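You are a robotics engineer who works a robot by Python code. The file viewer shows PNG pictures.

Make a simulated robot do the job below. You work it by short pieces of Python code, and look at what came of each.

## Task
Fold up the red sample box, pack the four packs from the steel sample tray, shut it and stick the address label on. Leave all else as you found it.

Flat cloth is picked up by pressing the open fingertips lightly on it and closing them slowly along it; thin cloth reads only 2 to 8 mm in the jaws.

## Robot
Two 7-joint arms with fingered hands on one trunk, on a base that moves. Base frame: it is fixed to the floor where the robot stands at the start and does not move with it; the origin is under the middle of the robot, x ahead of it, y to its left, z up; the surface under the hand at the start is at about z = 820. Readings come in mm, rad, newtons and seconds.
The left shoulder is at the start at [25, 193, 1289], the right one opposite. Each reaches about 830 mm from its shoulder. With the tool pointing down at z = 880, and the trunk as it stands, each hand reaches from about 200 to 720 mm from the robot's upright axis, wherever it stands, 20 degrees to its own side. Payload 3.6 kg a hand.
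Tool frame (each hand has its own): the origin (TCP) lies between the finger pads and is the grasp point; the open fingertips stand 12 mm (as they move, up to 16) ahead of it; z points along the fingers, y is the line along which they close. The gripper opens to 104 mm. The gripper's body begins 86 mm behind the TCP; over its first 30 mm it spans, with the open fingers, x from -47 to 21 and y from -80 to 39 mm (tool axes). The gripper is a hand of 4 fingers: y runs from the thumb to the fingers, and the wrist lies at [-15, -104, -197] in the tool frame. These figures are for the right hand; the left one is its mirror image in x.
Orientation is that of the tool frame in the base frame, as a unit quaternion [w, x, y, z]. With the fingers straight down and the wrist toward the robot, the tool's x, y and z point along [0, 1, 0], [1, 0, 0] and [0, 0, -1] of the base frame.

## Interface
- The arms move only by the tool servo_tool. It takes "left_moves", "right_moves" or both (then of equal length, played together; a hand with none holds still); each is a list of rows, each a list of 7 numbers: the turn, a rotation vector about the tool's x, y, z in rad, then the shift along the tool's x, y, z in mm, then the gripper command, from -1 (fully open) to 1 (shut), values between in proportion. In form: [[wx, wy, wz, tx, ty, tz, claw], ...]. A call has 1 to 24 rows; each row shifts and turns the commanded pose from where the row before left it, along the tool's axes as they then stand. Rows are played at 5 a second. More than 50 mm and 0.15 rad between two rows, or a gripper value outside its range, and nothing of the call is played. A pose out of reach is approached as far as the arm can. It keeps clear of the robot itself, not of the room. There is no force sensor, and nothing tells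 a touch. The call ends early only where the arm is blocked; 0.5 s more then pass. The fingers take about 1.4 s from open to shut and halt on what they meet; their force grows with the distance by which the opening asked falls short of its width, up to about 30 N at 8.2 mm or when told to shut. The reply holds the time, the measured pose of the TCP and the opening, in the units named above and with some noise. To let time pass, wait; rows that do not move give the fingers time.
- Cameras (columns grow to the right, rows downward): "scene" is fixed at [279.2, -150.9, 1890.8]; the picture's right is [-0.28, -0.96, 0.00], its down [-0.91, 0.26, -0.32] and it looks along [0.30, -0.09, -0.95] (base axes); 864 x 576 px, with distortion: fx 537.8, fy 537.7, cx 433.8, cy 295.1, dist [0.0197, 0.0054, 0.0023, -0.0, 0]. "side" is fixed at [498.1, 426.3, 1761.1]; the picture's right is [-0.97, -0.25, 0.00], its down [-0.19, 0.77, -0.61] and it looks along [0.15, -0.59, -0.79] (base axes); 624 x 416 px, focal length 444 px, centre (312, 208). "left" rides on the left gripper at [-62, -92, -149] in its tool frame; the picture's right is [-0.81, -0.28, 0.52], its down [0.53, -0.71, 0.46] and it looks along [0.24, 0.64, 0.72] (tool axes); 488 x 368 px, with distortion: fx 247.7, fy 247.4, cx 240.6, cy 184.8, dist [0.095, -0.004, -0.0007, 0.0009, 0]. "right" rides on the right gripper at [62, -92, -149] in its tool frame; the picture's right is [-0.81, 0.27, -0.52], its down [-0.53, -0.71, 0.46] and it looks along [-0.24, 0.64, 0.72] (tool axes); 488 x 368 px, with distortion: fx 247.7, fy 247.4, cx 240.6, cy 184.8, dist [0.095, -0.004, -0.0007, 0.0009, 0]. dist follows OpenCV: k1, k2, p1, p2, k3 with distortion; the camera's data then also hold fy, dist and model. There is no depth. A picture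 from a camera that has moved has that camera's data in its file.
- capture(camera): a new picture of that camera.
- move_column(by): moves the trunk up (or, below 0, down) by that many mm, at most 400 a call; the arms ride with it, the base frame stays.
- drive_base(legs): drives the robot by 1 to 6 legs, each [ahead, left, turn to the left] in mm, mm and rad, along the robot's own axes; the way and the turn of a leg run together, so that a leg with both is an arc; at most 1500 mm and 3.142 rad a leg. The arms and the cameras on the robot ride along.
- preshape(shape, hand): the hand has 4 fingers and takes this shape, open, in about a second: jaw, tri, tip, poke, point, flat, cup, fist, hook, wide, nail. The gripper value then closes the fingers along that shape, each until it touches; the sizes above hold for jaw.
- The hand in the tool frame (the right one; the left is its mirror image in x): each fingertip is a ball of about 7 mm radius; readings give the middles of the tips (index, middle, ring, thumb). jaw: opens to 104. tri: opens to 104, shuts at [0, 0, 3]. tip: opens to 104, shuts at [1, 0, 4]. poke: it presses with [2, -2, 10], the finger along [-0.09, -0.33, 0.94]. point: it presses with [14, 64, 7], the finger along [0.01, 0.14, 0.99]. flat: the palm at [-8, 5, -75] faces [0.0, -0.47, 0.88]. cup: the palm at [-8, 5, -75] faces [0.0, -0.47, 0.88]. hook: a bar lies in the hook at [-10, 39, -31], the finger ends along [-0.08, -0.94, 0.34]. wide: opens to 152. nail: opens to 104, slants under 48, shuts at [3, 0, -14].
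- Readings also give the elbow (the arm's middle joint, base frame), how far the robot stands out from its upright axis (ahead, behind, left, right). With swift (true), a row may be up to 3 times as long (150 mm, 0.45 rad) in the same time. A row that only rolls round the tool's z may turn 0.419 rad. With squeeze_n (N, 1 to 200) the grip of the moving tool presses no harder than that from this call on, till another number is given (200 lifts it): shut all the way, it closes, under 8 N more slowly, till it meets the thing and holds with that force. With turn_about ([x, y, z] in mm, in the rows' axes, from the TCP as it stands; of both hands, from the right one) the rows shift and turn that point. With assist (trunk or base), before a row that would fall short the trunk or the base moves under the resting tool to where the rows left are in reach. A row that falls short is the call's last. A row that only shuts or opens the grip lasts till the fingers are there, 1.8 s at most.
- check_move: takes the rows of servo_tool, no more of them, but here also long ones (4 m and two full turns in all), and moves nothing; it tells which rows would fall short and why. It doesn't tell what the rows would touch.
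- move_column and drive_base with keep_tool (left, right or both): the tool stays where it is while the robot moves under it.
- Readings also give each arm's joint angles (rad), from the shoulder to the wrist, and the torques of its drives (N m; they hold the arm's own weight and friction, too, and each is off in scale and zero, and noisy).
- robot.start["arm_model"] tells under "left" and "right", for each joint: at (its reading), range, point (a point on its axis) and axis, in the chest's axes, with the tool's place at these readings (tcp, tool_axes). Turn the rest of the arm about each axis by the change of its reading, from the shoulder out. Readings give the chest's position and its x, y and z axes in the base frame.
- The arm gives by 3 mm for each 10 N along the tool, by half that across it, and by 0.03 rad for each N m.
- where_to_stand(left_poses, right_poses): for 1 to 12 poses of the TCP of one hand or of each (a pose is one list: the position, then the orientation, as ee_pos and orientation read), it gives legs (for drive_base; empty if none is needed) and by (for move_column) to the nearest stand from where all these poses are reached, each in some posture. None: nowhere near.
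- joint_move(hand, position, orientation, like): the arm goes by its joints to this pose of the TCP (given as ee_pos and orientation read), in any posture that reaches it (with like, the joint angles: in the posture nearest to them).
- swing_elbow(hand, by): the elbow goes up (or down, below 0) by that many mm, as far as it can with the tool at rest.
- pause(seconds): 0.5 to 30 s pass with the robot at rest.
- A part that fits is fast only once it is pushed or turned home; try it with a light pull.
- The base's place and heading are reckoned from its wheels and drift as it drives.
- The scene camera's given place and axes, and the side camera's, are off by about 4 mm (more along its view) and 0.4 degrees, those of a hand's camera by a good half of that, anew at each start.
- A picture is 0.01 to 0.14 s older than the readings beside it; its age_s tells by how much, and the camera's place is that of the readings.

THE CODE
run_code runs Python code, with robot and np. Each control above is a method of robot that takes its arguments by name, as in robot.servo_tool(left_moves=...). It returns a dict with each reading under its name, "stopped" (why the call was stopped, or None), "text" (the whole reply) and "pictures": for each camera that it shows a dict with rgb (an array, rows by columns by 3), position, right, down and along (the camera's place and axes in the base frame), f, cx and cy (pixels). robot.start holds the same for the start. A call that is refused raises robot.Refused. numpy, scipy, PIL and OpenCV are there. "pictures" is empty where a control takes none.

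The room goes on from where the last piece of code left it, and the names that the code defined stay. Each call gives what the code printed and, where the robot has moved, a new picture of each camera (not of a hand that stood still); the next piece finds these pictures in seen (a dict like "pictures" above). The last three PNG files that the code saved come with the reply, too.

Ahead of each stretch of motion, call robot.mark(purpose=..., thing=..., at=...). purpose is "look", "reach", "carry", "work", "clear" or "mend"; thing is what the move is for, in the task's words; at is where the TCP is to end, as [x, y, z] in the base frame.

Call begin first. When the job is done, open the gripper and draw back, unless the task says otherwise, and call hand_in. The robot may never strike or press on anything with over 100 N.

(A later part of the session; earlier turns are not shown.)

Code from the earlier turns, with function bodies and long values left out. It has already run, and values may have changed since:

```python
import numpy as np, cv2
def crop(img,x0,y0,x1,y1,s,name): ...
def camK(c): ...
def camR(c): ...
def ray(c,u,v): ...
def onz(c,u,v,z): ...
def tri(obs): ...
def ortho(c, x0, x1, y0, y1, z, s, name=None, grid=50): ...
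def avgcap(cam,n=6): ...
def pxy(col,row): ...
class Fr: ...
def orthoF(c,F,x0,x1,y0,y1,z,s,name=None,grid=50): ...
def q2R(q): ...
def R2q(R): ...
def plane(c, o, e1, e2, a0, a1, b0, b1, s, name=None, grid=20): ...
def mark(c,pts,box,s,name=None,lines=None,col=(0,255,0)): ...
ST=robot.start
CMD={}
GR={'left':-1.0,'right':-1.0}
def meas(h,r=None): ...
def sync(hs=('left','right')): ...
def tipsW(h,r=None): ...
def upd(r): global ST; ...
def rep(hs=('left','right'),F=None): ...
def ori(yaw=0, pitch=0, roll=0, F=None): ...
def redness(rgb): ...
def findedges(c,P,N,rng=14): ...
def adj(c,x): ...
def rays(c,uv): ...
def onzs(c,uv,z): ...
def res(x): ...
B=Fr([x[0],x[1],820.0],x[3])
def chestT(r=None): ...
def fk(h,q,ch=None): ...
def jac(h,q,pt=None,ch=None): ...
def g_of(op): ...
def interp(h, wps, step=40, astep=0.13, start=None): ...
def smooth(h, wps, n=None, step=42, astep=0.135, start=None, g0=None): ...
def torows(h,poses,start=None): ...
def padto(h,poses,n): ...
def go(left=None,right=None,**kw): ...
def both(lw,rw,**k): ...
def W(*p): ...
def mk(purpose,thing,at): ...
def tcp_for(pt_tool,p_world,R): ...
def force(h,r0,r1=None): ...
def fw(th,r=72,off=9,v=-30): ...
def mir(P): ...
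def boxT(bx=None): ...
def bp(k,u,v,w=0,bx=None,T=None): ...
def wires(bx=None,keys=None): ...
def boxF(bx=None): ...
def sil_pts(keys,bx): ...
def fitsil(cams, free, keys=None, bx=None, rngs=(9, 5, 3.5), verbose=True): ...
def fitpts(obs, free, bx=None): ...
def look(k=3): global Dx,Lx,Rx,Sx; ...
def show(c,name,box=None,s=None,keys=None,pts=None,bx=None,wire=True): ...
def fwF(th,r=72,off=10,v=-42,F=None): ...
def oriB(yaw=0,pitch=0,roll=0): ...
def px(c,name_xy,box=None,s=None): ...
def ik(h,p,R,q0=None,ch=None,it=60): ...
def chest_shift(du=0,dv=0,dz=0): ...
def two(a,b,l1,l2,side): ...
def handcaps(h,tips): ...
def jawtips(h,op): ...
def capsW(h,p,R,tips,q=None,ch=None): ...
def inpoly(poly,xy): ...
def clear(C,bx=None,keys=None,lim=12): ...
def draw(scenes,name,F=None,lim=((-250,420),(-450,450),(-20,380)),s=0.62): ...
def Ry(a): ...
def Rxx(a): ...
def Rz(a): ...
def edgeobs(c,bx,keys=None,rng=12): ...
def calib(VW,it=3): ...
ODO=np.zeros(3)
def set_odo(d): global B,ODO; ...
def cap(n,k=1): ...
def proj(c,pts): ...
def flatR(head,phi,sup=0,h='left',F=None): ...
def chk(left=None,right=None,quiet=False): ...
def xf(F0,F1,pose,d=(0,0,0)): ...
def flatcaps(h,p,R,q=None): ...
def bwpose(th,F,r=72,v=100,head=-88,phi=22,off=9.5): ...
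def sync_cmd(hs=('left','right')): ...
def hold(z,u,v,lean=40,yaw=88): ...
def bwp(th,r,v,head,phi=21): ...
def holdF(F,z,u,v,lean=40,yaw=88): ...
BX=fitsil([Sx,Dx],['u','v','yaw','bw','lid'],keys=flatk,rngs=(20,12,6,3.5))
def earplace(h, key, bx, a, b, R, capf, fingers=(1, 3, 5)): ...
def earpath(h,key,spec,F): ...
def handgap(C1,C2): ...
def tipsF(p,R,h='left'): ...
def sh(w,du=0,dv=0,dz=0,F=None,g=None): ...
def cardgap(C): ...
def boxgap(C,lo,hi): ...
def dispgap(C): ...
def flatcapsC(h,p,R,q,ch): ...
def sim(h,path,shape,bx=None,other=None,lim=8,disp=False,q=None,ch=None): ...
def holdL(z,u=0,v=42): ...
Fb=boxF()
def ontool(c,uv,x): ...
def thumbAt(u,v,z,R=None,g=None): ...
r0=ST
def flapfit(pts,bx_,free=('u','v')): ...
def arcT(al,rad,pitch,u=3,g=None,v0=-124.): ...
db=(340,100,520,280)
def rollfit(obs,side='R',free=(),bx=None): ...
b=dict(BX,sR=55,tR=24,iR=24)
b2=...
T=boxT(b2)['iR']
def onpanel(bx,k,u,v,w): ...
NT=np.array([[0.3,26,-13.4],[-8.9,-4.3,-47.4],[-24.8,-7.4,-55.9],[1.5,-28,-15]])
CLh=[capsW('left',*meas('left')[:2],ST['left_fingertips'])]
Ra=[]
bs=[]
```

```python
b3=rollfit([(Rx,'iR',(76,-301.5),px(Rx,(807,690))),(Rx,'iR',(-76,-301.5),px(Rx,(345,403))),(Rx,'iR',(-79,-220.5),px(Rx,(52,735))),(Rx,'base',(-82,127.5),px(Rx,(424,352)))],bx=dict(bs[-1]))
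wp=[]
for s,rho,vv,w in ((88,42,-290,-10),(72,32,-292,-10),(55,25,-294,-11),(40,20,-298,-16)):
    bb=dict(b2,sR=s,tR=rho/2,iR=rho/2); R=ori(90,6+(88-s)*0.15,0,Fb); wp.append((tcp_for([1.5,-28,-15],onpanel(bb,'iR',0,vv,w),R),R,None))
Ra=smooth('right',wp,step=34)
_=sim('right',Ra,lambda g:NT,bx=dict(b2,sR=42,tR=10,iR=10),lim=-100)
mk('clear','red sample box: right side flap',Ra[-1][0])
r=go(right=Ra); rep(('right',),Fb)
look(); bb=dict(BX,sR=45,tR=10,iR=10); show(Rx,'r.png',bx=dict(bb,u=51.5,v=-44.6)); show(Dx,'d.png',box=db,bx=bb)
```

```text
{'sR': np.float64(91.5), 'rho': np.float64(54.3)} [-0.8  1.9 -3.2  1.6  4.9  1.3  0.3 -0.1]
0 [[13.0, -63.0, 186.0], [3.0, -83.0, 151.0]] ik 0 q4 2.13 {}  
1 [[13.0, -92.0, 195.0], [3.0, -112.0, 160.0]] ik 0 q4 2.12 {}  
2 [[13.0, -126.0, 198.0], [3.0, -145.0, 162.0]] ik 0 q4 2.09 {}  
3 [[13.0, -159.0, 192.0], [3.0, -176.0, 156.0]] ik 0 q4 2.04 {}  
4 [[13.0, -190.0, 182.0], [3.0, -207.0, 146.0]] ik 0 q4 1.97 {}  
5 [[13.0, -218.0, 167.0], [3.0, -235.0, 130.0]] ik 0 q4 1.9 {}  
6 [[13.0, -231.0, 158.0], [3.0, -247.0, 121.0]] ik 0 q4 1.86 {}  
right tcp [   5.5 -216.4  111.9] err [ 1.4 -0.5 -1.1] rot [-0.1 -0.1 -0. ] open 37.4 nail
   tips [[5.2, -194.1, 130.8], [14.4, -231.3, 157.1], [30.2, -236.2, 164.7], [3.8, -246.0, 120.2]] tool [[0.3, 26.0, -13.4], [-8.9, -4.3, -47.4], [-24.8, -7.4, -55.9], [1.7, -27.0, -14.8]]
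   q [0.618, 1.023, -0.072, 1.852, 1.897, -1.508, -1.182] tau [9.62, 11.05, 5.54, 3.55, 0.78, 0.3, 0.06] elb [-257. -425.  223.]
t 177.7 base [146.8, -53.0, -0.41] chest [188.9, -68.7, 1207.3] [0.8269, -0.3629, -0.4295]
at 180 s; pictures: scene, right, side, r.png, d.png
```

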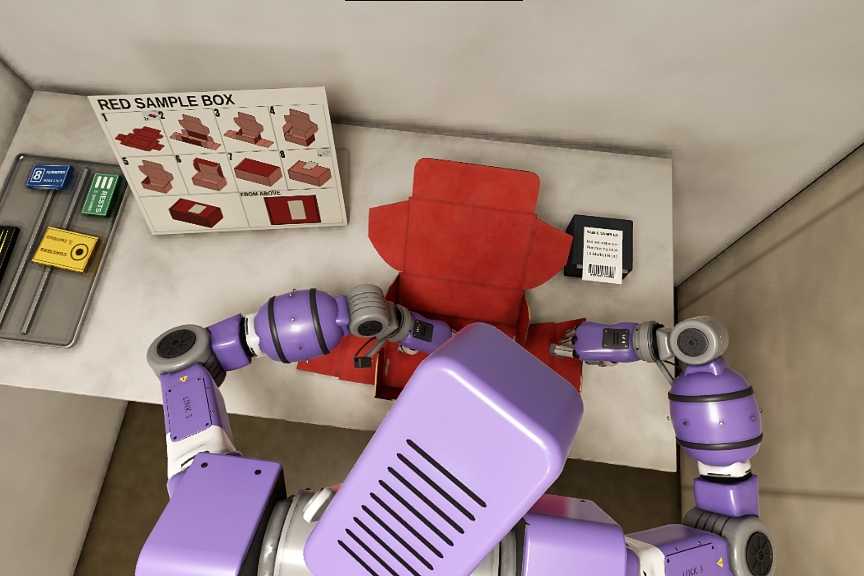

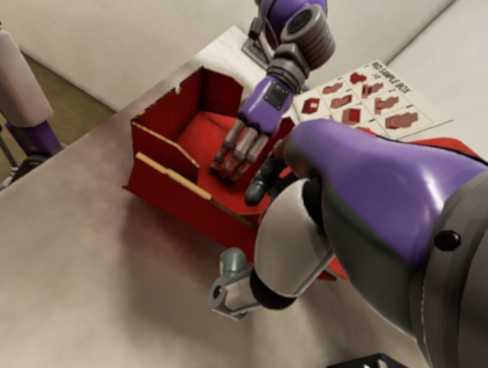

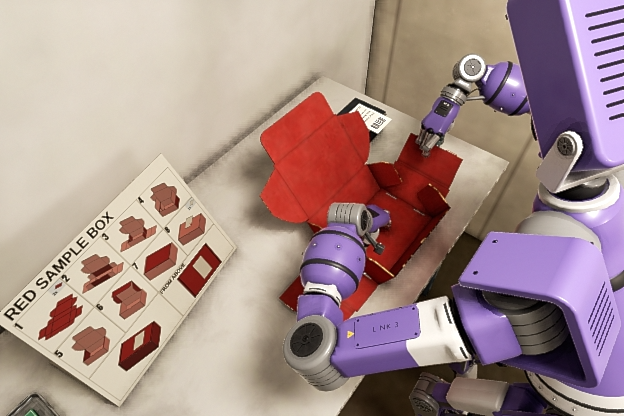

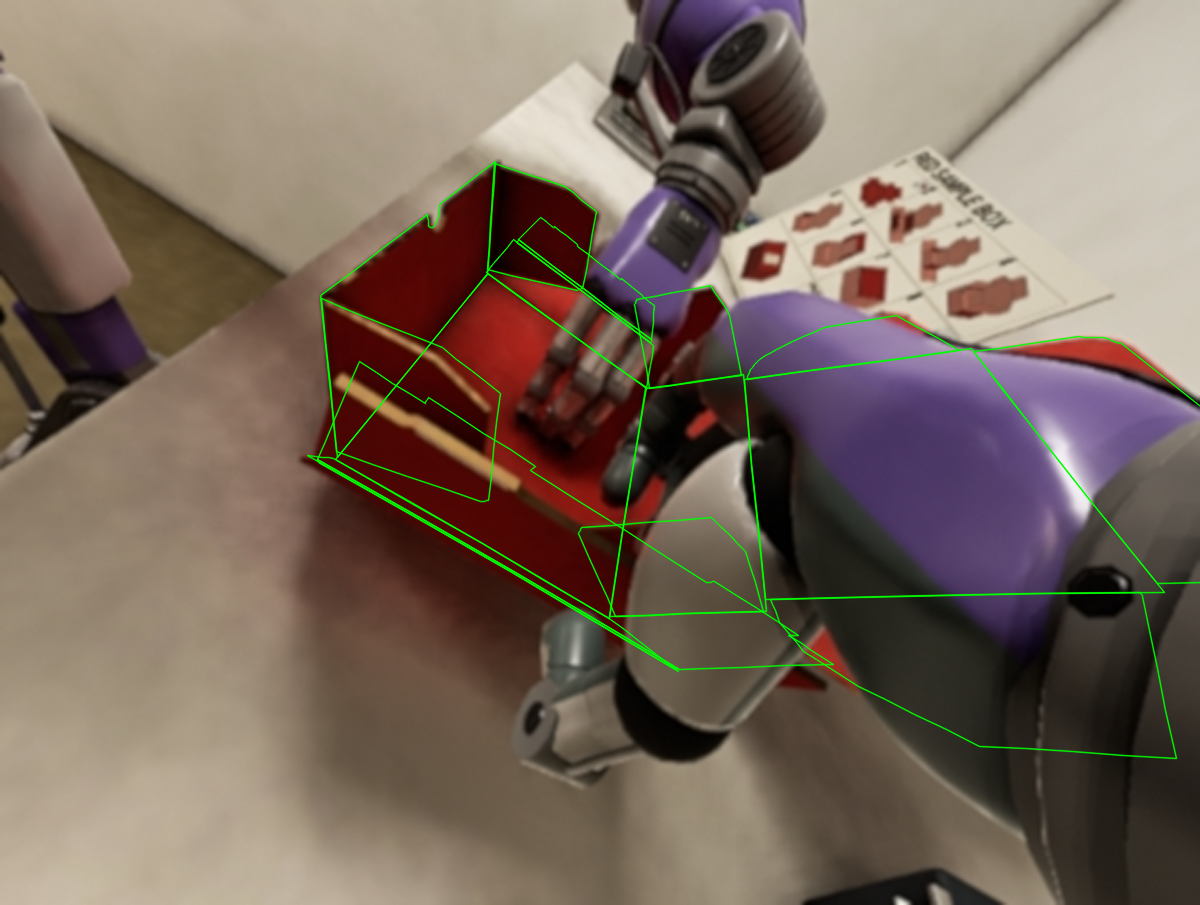

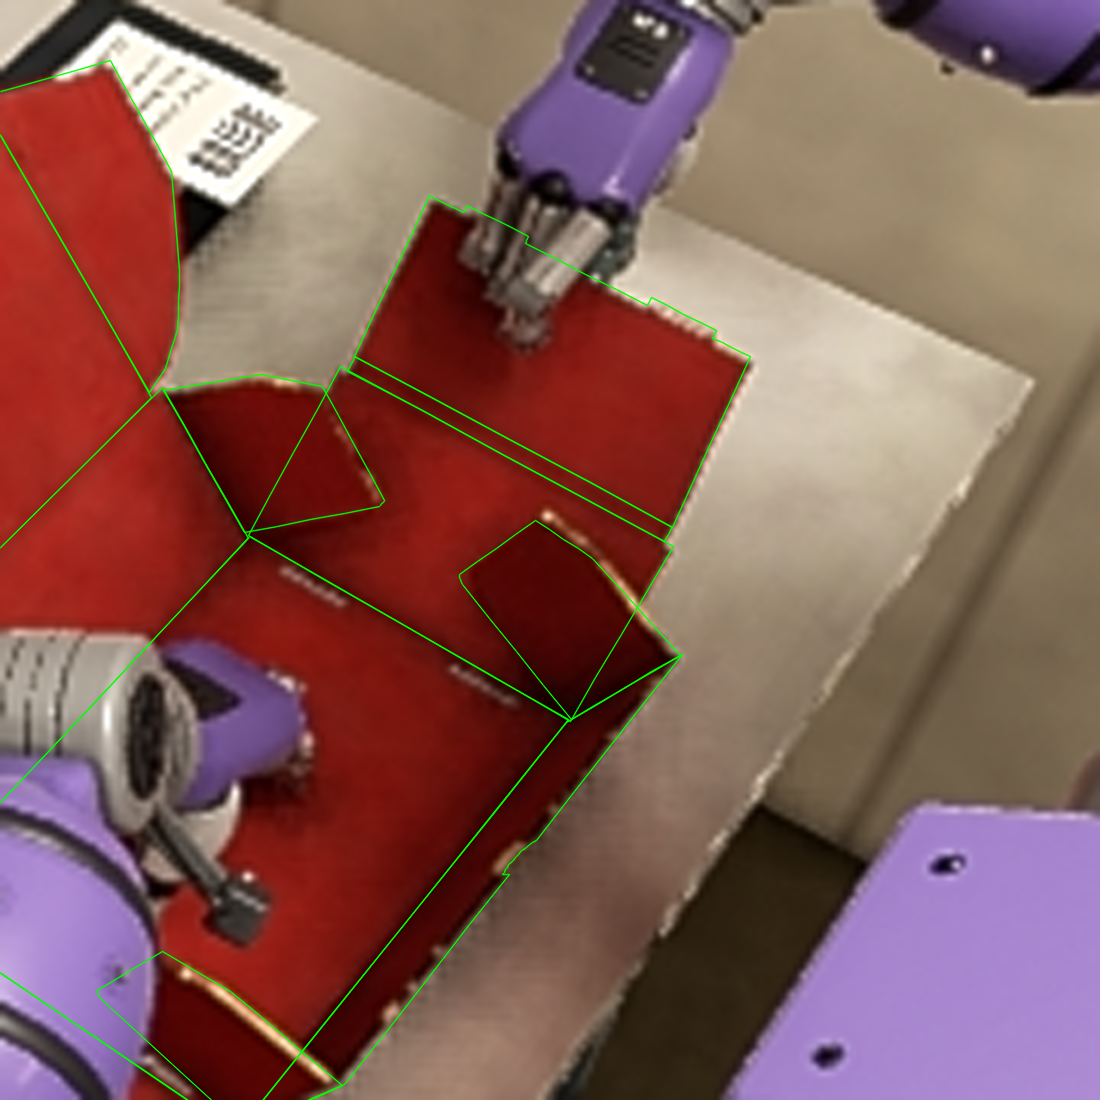

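```python
BX.update(sR=43,tR=9.5,iR=9.5)
mk('reach','red sample box: hold front and back walls upright',CMD['left'][0]+[0,0,95])
upd(robot.move_column(by=95)); print(ST['text'][:300])
upd(robot.preshape(shape='jaw',hand='right')); GR['right']=-1
sync_cmd(); rep(('left','right'),Fb)
look(); b=fitsil([Sx,Dx],['u','v','yaw','bw','lid','fw','sR']); show(Sx,'s.png',box=(270,130,660,450),bx=b); show(Lx,'l.png',bx=b); show(Rx,'r.png',bx=b)
```

```text
time: 181.8
left_ee_pos: [496.6, -203.7, 918.5]
left_orientation: [-0.001, 0.977, -0.215, -0.001]
left_opening: 99.9
left_shape: jaw
left_fingertips: [[-5.5, 57.1, 3.1], [11.0, 59.2, 3.9], [27.5, 59.5, 0.3], [0.0, -59.3, 1.9]]
left_joint angles: [0.965, 0.552, -1.127, 1.709, 1.326, -1.108, -0.684]
l
left cmd shift [-0.8 -0.5 95.1] 0.05
right cmd shift [ 0.9  2.6 95.4] 0.04
left tcp [-2.9 41.  99.5] err [-0.1 -0.5 -0.6] rot [ 0.2 -0.  -0.1] open 99.9 jaw
   tips [[-8.5, -16.1, 96.1], [8.0, -18.2, 95.4], [24.5, -18.6, 99.0], [-2.8, 100.3, 97.9]] tool [[-5.5, 57.1, 3.1], [11.0, 59.2, 3.9], [27.5, 59.5, 0.3], [0.0, -59.3, 1.9]]
   q [0.967, 0.552, -1.127, 1.71, 1.325, -1.108, -0.682] tau [13.68, 0.79, 6.02, 5.16, 0.48, 0.47, 0.18] elb [-172.  372.  296.]
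right tcp [   4.7 -215.8  206. ] err [-0.3 -2.6 -2.5] rot [ 0.1  0.1 -0.2] open 93.3 jaw
   tips [[-1.0, -158.6, 216.9], [16.0, -162.2, 213.5], [31.7, -162.1, 217.5], [3.1, -271.3, 190.4]] tool [[5.8, 58.1, 2.5], [-11.2, 53.9, 5.0], [-26.9, 55.0, 1.1], [1.4, -57.6, 2.5]]
   q [0.559, 0.88, -0.175, 1.646, 1.785, -1.614, -1.215] tau [11.57, 9.13, 5.54, 4.14, 0.98, 0.27, 0.04] elb [-259. -393.  306.]
t 182.7 base [146.8, -53.0, -0.41] chest [141.5, -49.4, 1307.1] [0.9027, -0.3959, -0.1681]
{'u': (48.7, 0.3), 'v': (-47.8, 0.4), 'yaw': (-1.8, 0.1), 'bw': (49.2, 0.7), 'lid': (-0.5, 1.0), 'fw': (66.6, 0.3), 'sR': (44.4, 0.5)} n [183, 197] rms 0.67
at 183 s; pictures: scene, right, left, side, s.png, l.png, r.png
```

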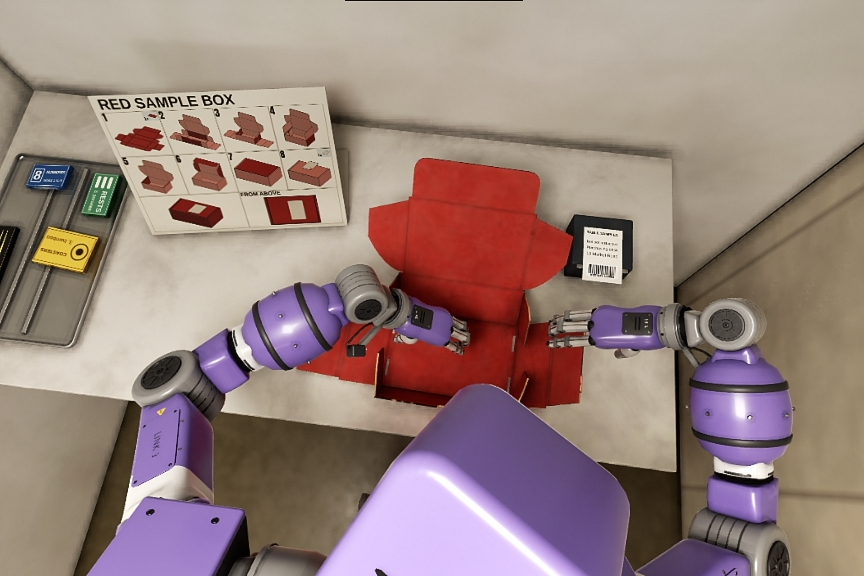

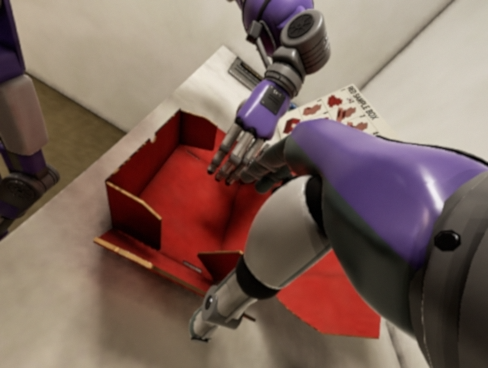

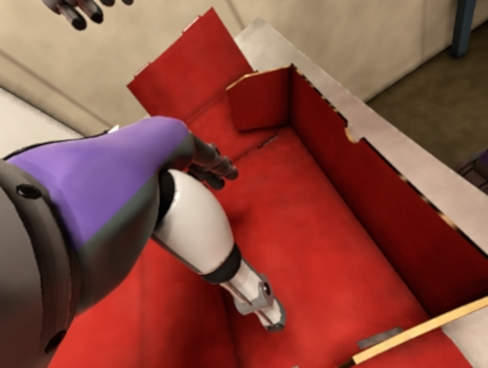

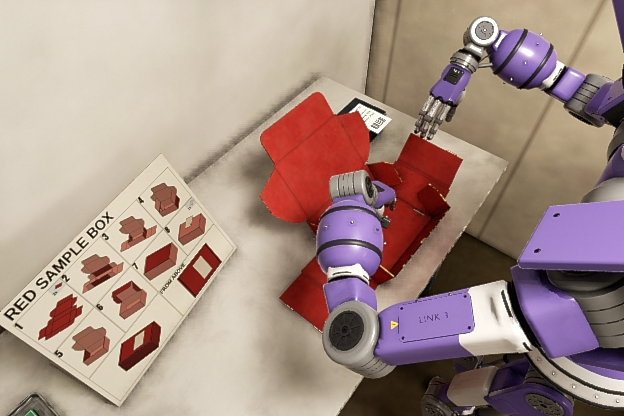

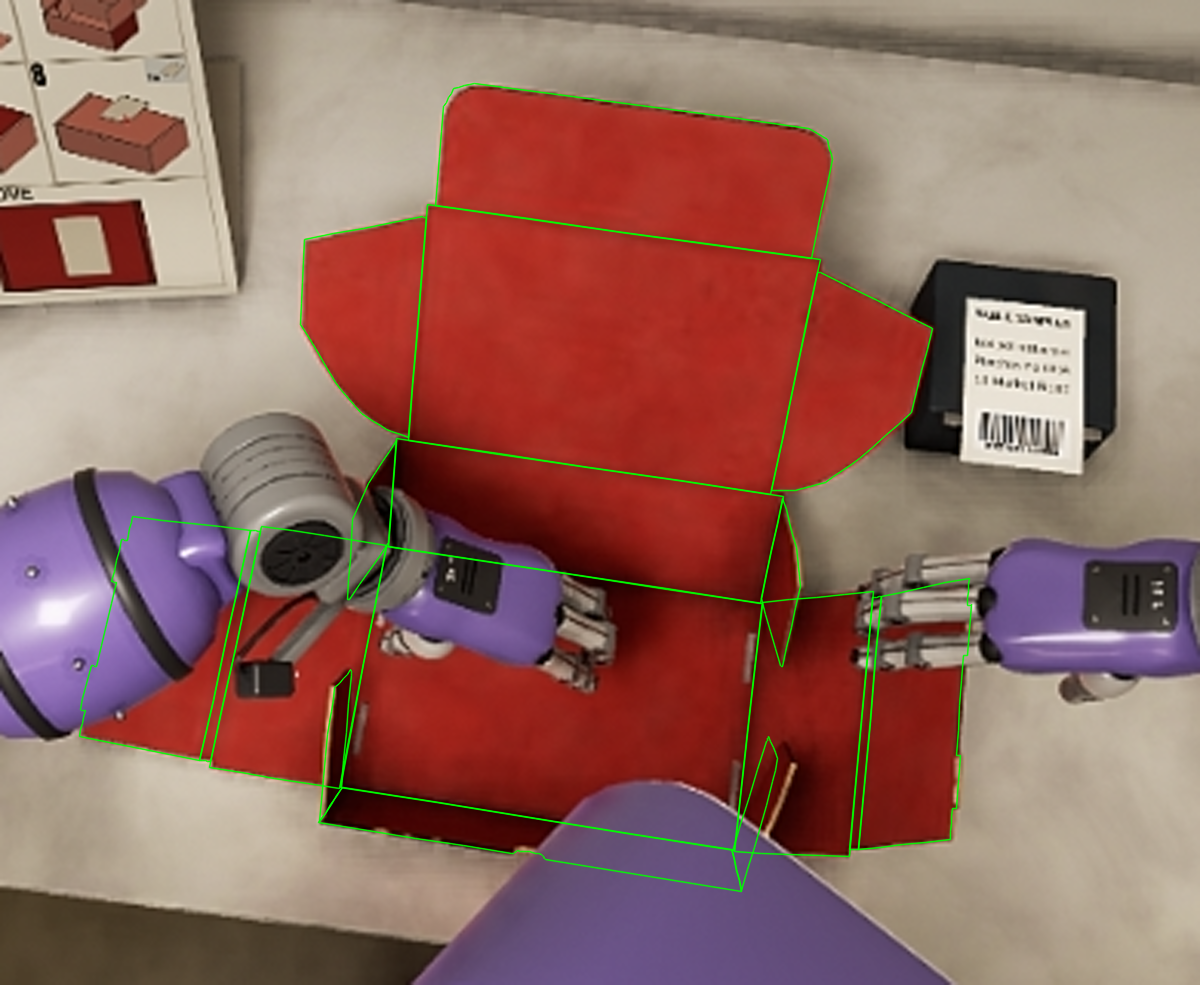

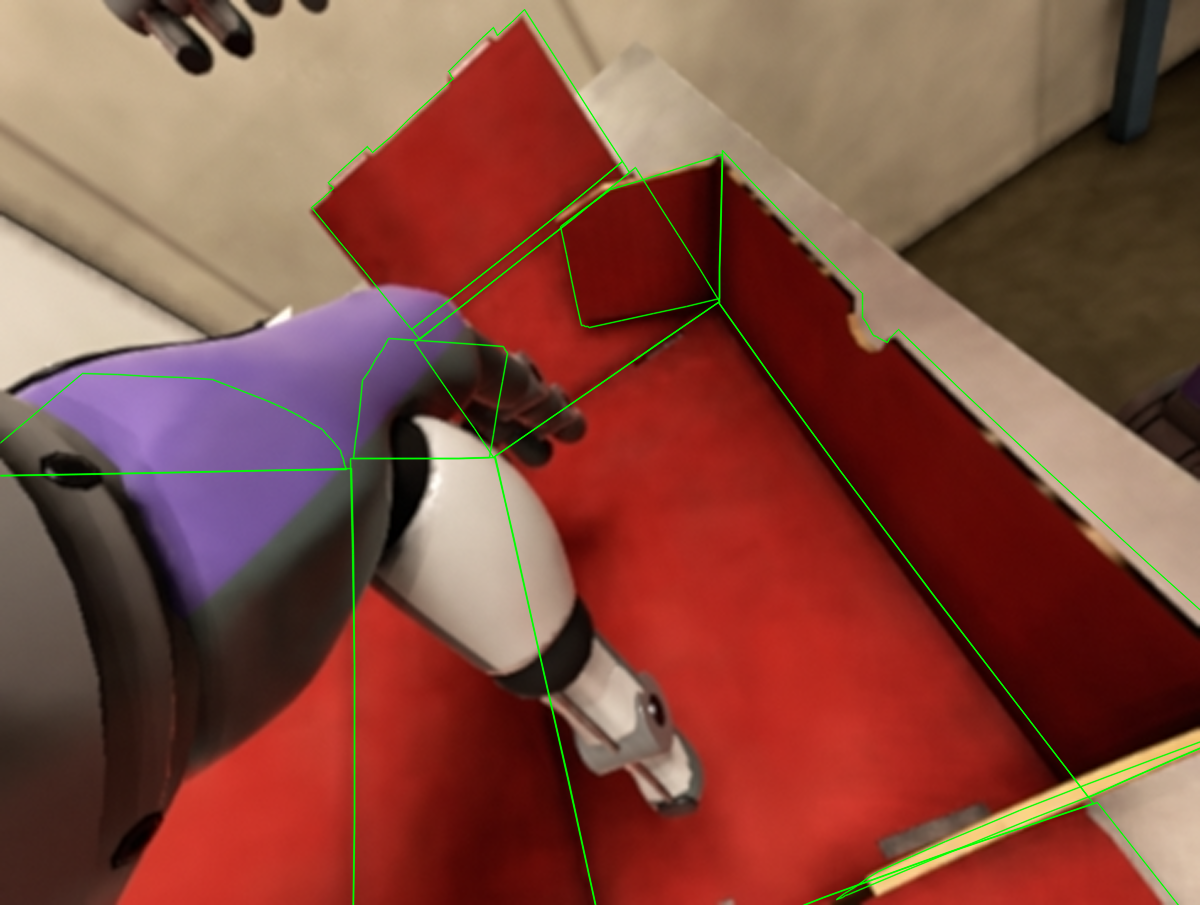

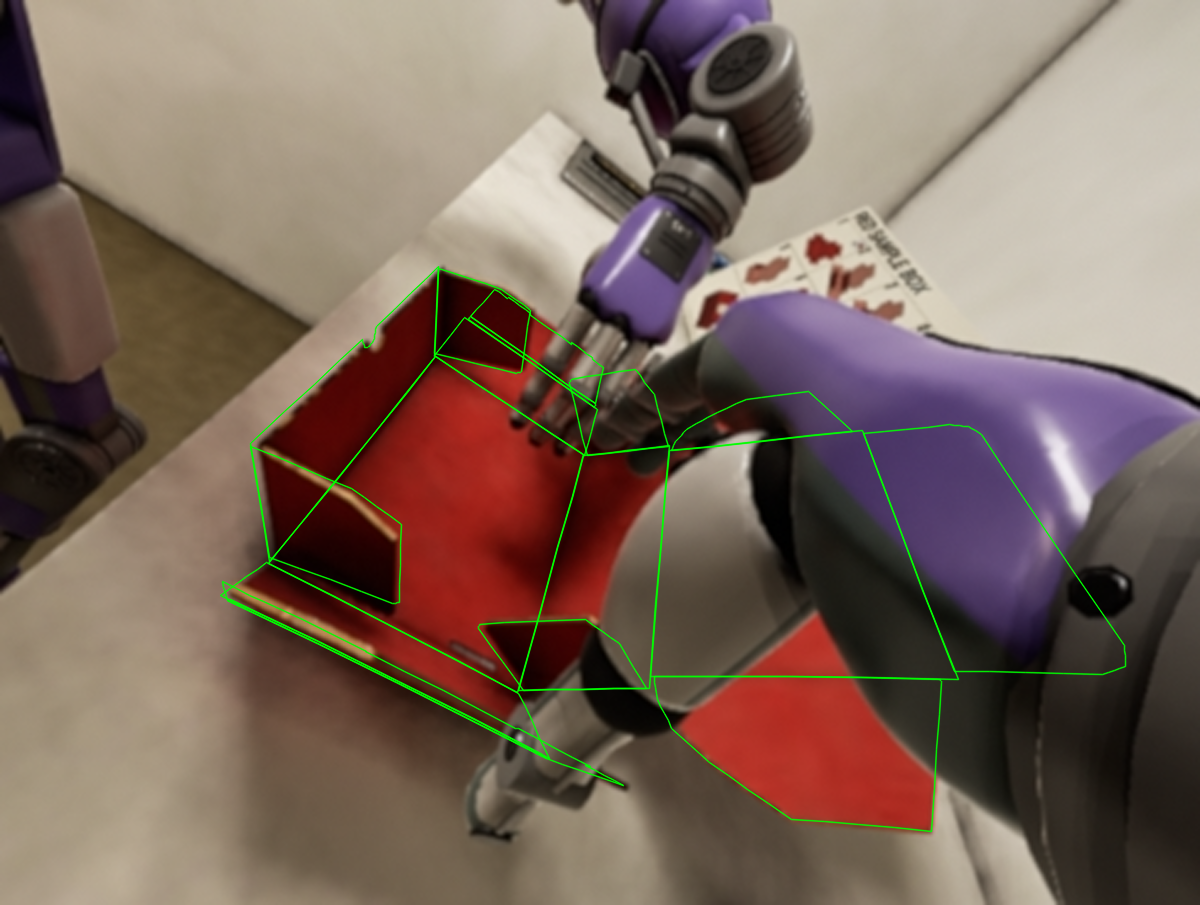

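```python
d=B.R@np.array([2,0,0]); set_odo(ODO-[d[0],d[1],0])
BX.update(u=48.7,v=-48.2,yaw=-1.6,bw=49,lid=-0.3,fw=67.5,sR=44,efR=76); Fb=boxF()
YL=7
stL=(Fb.w([5,116,122]),ori(YL,0,0,Fb),None)
lw=[(Fb.w([0,70,122]),ori(-55,0,0,Fb),None),stL]
FT=np.array([-3,59,3.5])   # between index and middle tips of the open right jaw
def rollpose(s,rho,r,pitch,w=9,op=104,u=0,h='right',bx=None,F=None):
    sd='R' if h=='right' else 'L'; sg=-1 if h=='right' else 1; F=F or Fb
    bb=dict(bx or BX); bb.update({'s'+sd:s,'t'+sd:rho/2,'i'+sd:rho/2})
    R=ori(-90*sg,pitch,0,F); t=jawtips(h,op); ft=(t[0]+t[1])/2
    return (tcp_for(ft,bp('i'+sd,u,sg*(220.5+r),-w,bx=bb),R),R,g_of(op)),bb
wR,_=rollpose(44,19,66,26,w=26,u=-4)
rw=[(Fb.w([0,-300,165]),ori(90,20,0,Fb),None),wR]
mv=both(lw,rw)
CLs=sim('left',mv['left'],'jaw',lim=15); _=sim('right',mv['right'],'jaw',other=CLs,lim=18,disp=True)
chk(**mv)
```

```text
0 [[12.0, -13.0, 100.0], [-9.0, 105.0, 102.0]] ik 0 q4 1.75 {}  
1 [[20.0, -4.0, 106.0], [-15.0, 110.0, 108.0]] ik 0 q4 1.82 {}  
2 [[28.0, 5.0, 112.0], [-22.0, 114.0, 114.0]] ik 0 q4 1.89 {}  
3 [[35.0, 16.0, 116.0], [-28.0, 117.0, 118.0]] ik 0 q4 1.95 {}  
4 [[42.0, 27.0, 118.0], [-34.0, 119.0, 120.0]] ik 0 q4 1.99 {}  
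5 [[48.0, 38.0, 118.0], [-39.0, 120.0, 120.0]] ik 0 q4 2.03 {}  
6 [[53.0, 51.0, 118.0], [-44.0, 120.0, 120.0]] ik 0 q4 2.07 {}  
7 [[57.0, 63.0, 118.0], [-48.0, 120.0, 120.0]] ik 0 q4 2.1 {}  
8 [[61.0, 76.0, 118.0], [-51.0, 119.0, 120.0]] ik 0 q4 2.12 {}  
9 [[63.0, 89.0, 118.0], [-53.0, 117.0, 120.0]] ik 0 q4 2.14 {}  
10 [[64.0, 102.0, 118.0], [-55.0, 115.0, 120.0]] ik 0 q4 2.15 {}  
11 [[64.0, 116.0, 118.0], [-55.0, 112.0, 120.0]] ik 0 q4 2.15 {'ebL/r2': 11}  
12 [[63.0, 128.0, 118.0], [-55.0, 110.0, 120.0]] ik 0 q4 2.14 {'ebL/m2': 10, 'ebL/r2': 12}  
13 [[62.0, 134.0, 118.0], [-55.0, 109.0, 120.0]] ik 0 q4 2.14 {'ebL/m2': 8}  
0 [[14.0, -166.0, 217.0], [4.0, -282.0, 191.0]] ik 0 q4 1.62 {} (148, 'm2', 'm1') (197, 't2')
1 [[14.0, -184.0, 215.0], [4.0, -299.0, 187.0]] ik 0 q4 1.57 {} (169, 'm2', 'm1') (195, 't2')
2 [[14.0, -200.0, 211.0], [3.0, -315.0, 181.0]] ik 0 q4 1.51 {} (190, 'm2', 'i1') (192, 'r2')
3 [[14.0, -214.0, 206.0], [3.0, -329.0, 174.0]] ik 0 q4 1.45 {} (210, 'm2', 'i1') (187, 'r2')
4 [[14.0, -226.0, 200.0], [3.0, -340.0, 167.0]] ik 0 q4 1.39 {} (229, 'm2', 'i1') (183, 'r2')
5 [[13.0, -235.0, 194.0], [2.0, -349.0, 159.0]] ik 0 q4 1.33 {} (247, 'm2', 'i1') (179, 'r2')
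6 [[12.0, -241.0, 187.0], [1.0, -354.0, 150.0]] ik 0 q4 1.29 {} (263, 'r2', 'i1') (176, 'r2')
7 [[11.0, -243.0, 180.0], [-0.0, -356.0, 141.0]] ik 0 q4 1.26 {} (276, 'r2', 'i1') (172, 'r2')
8 [[9.0, -244.0, 171.0], [-2.0, -356.0, 130.0]] ik 0 q4 1.22 {} (285, 'upper', 'upper') (169, 'r2')
9 [[8.0, -245.0, 160.0], [-3.0, -356.0, 117.0]] ik 0 q4 1.18 {'iR/i2': 18, 'iR/m2': 17, 'iR/r2': 17} (285, 'upper', 'upper') (164, 'r2')
10 [[6.0, -246.0, 148.0], [-5.0, -356.0, 103.0]] ik 0 q4 1.13 {'iR/i2': 10, 'iR/m2': 9, 'iR/r2': 9} (285, 'upper', 'upper') (159, 'r2')
11 [[5.0, -247.0, 135.0], [-6.0, -356.0, 87.0]] ik 0 q4 1.06 {'iR/i2': 7, 'iR/m2': 7, 'iR/r2': 7} (285, 'upper', 'upper') (154, 'r2')
12 [[5.0, -247.0, 120.0], [-6.0, -355.0, 71.0]] ik 0 q4 0.99 {'iR/i2': 14, 'iR/m2': 12, 'iR/r2': 12} (285, 'upper', 'upper') (150, 'r2')
13 [[5.0, -246.0, 113.0], [-6.0, -354.0, 63.0]] ik 0 q4 0.95 {'iR/i2': 16, 'iR/m2': 15, 'iR/r2': 15} (285, 'upper', 'upper') (148, 'r2')
every row is in reach
at 183 s; pictures: scene, side
```

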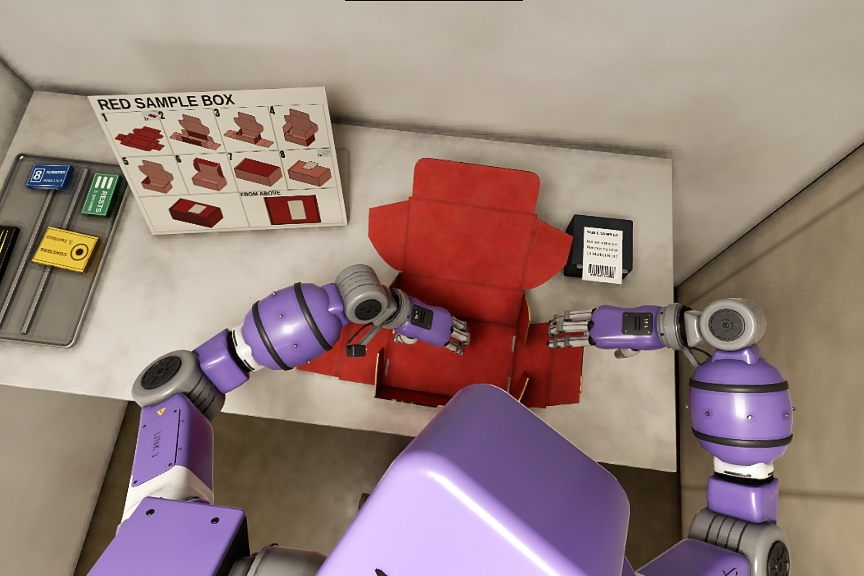

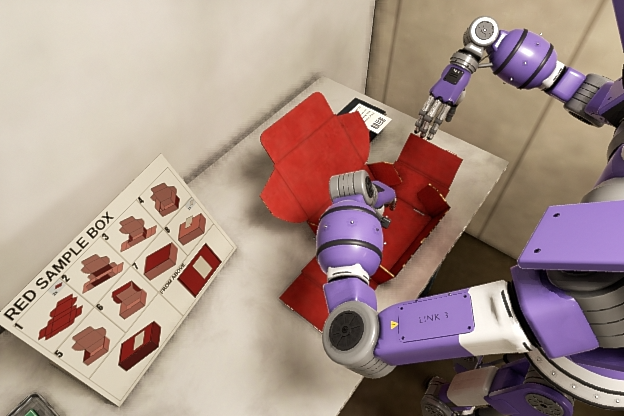

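```python
wR,_=rollpose(44,19,66,26,w=29,u=-4); rw=[(Fb.w([0,-306,160]),ori(90,20,0,Fb),None),wR]
stL=(Fb.w([5,116,124]),ori(YL,0,0,Fb),None); lw[-1]=stL
mv=both(lw,rw)
mk('reach','red sample box: hold front and back walls upright',stL[0]); r=go(**mv)
upd(robot.preshape(shape='wide',hand='left')); GR['left']=-1
rep(('left','right'),Fb)
look(); b=fitsil([Sx,Dx],['u','v','yaw','bw','lid','fw','sR']); show(Sx,'s.png',box=(320,240,500,420),bx=b); show(Lx,'l.png',bx=b); show(Dx,'d.png',box=(280,170,440,330),bx=b)
```

```text
left tcp [  4.3 116.5 124.2] err [-0.7  0.5  0.2] rot [ 0.1  0.2 -0. ] open 150.5 wide
   tips [[86.3, 120.4, 138.2], [84.6, 137.0, 136.0], [80.5, 153.5, 138.4], [-76.8, 104.6, 138.0]] tool [[-6.0, 81.8, -14.3], [10.7, 82.1, -12.0], [27.6, 80.1, -14.4], [-1.9, -82.0, -13.5]]
   q [0.627, 0.501, -0.909, 2.145, 0.115, -1.684, 1.079] tau [10.65, 1.22, 4.39, 6.23, -0.49, 0.34, 0.06] elb [-238.  359.  237.]
right tcp [  -6.7 -308.1   88.7] err [-0.2 -4.2 -1.1] rot [-0.1  0.1 -0.1] open 101.3 jaw
   tips [[-12.8, -254.9, 111.5], [4.6, -252.8, 111.0], [21.3, -254.7, 114.6], [-6.4, -361.0, 61.7]] tool [[6.1, 57.8, 2.8], [-11.3, 59.5, 4.1], [-28.0, 59.4, 0.0], [-0.4, -59.4, 1.2]]
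   q [0.578, 0.782, -0.155, 0.909, 1.826, -1.785, -1.878] tau [11.22, 11.13, 3.67, 4.36, 0.95, -0.31, 0.03] elb [-249. -375.  287.]
t 187.3 base [146.8, -53.0, -0.41] chest [141.4, -49.4, 1307.1] [0.9028, -0.396, -0.1679]
{'u': (49.0, 0.3), 'v': (-48.1, 0.3), 'yaw': (-1.9, 0.1), 'bw': (49.7, 0.7), 'lid': (-1.1, 0.9), 'fw': (66.5, 0.5), 'sR': (45.0, 0.4)} n [217, 209] rms 0.73
at 187 s; pictures: scene, right, left, side, s.png, l.png, d.png
```

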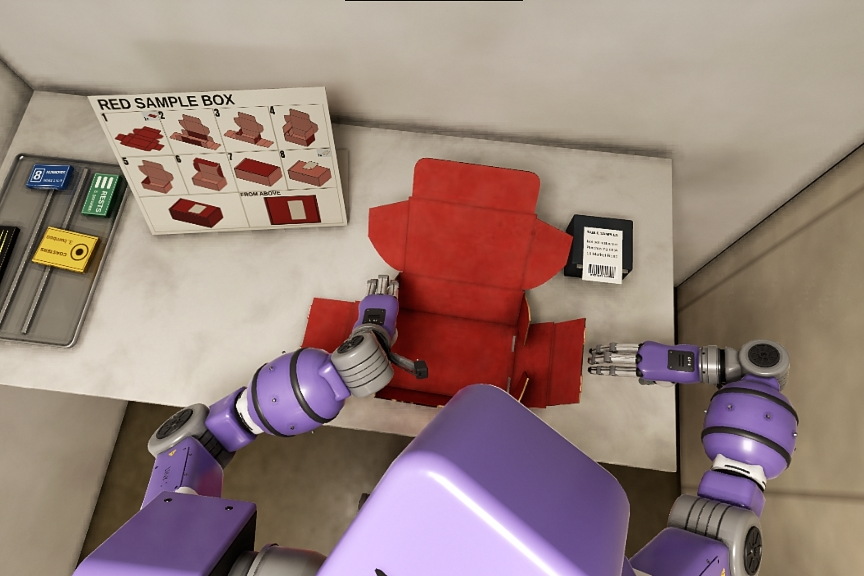

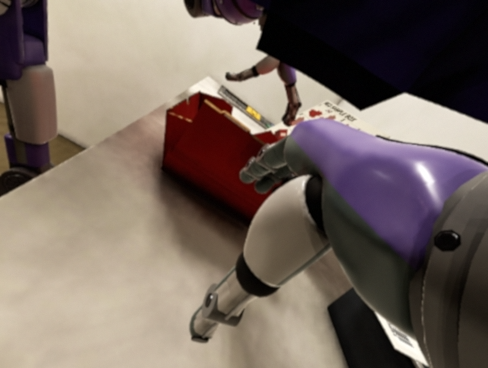

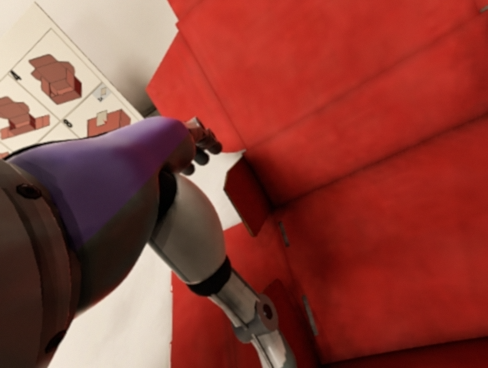

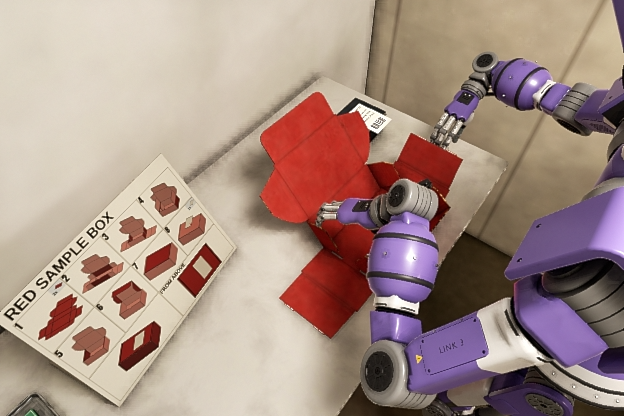

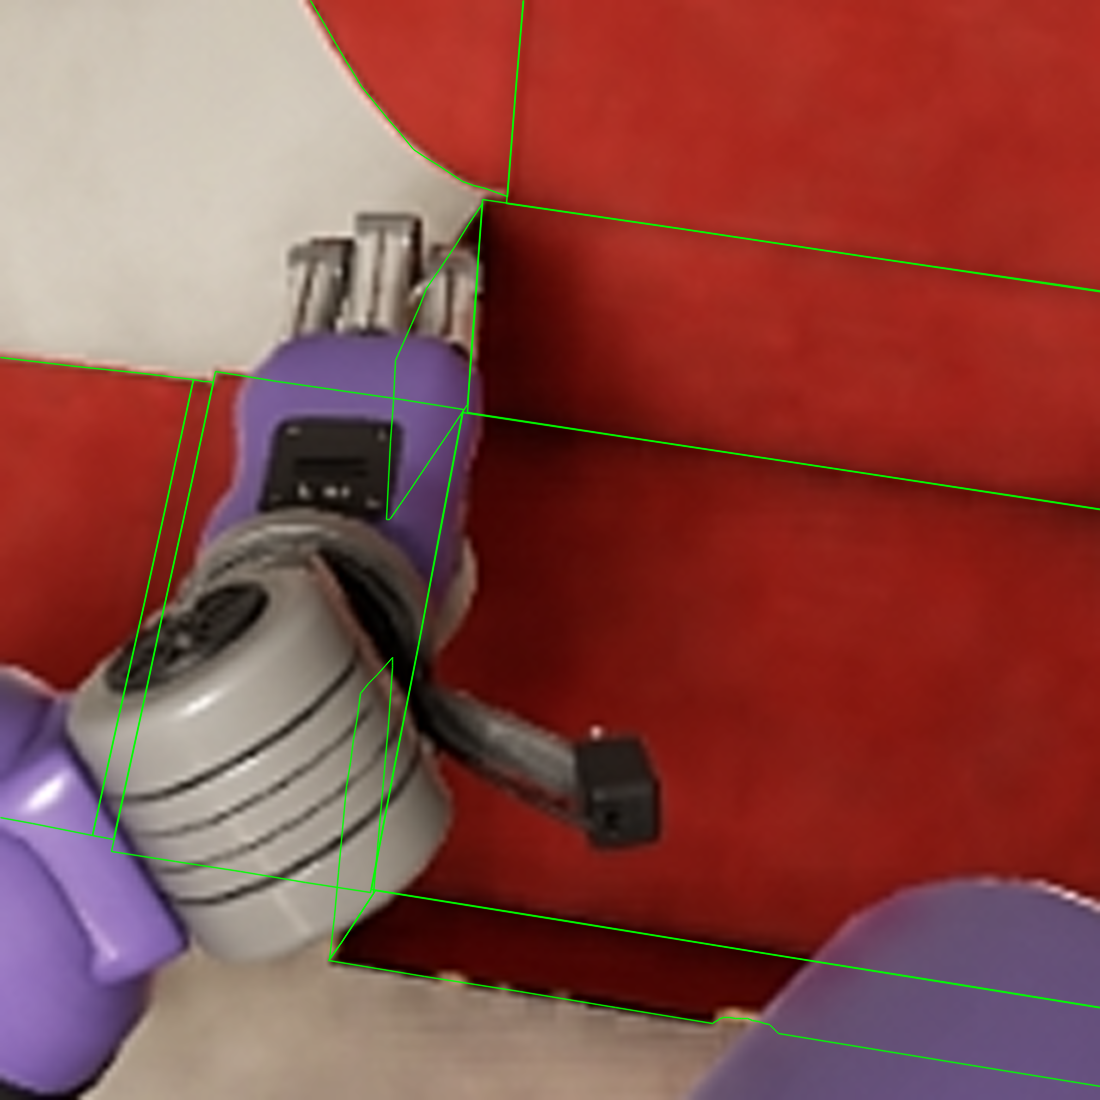

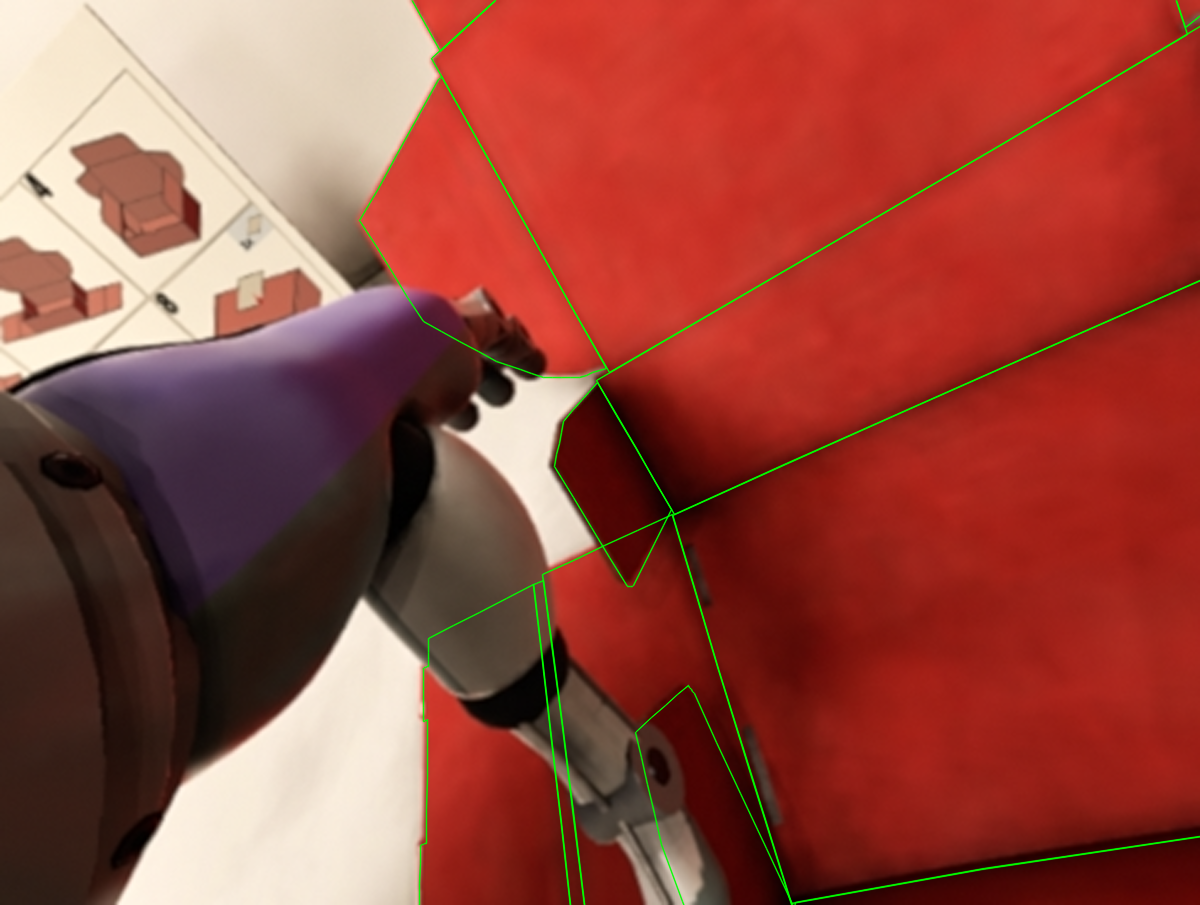

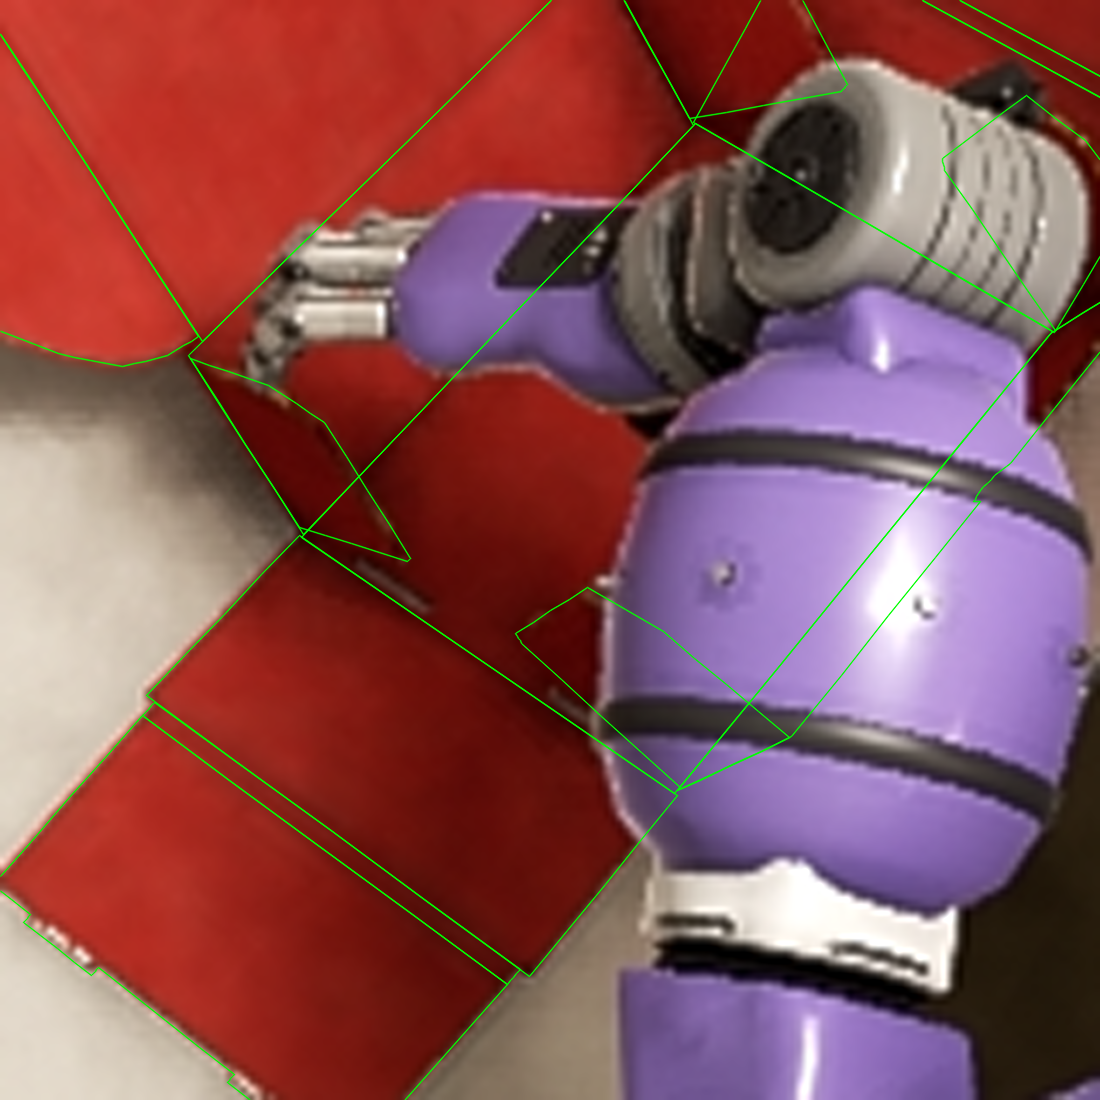

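```python
def gw(op): return float(np.clip(1-op/76,-1,1))
L=smooth('left',[(Fb.w([16,116,113]),ori(YL,0,0,Fb),gw(122))],n=4)
r=go(left=L); rep(('left',),Fb)
Lx=cap('left',3); show(Lx,'l.png',box=(160,90,360,368),bx=BX,pts=tipsW('left'))
```

```text
left tcp [ 16.6 116.4 112.8] err [ 0.6  0.4 -0.2] rot [ 0.2  0.3 -0. ] open 128.1 wide
   tips [[86.0, 119.5, 116.3], [83.5, 135.3, 114.8], [82.1, 152.1, 118.1], [-56.2, 108.7, 119.0]] tool [[-5.4, 69.3, -3.9], [10.6, 68.7, -2.3], [27.5, 69.3, -5.5], [1.2, -73.2, -5.8]]
   q [0.63, 0.492, -0.911, 2.084, 0.112, -1.634, 1.072] tau [10.85, 1.14, 4.21, 5.75, -0.55, 0.26, 0.16] elb [-240.  352.  234.]
t 188.6 base [146.8, -53.0, -0.41] chest [141.4, -49.4, 1307.1] [0.9028, -0.396, -0.1679]
at 189 s; pictures: scene, left, side, l.png
```

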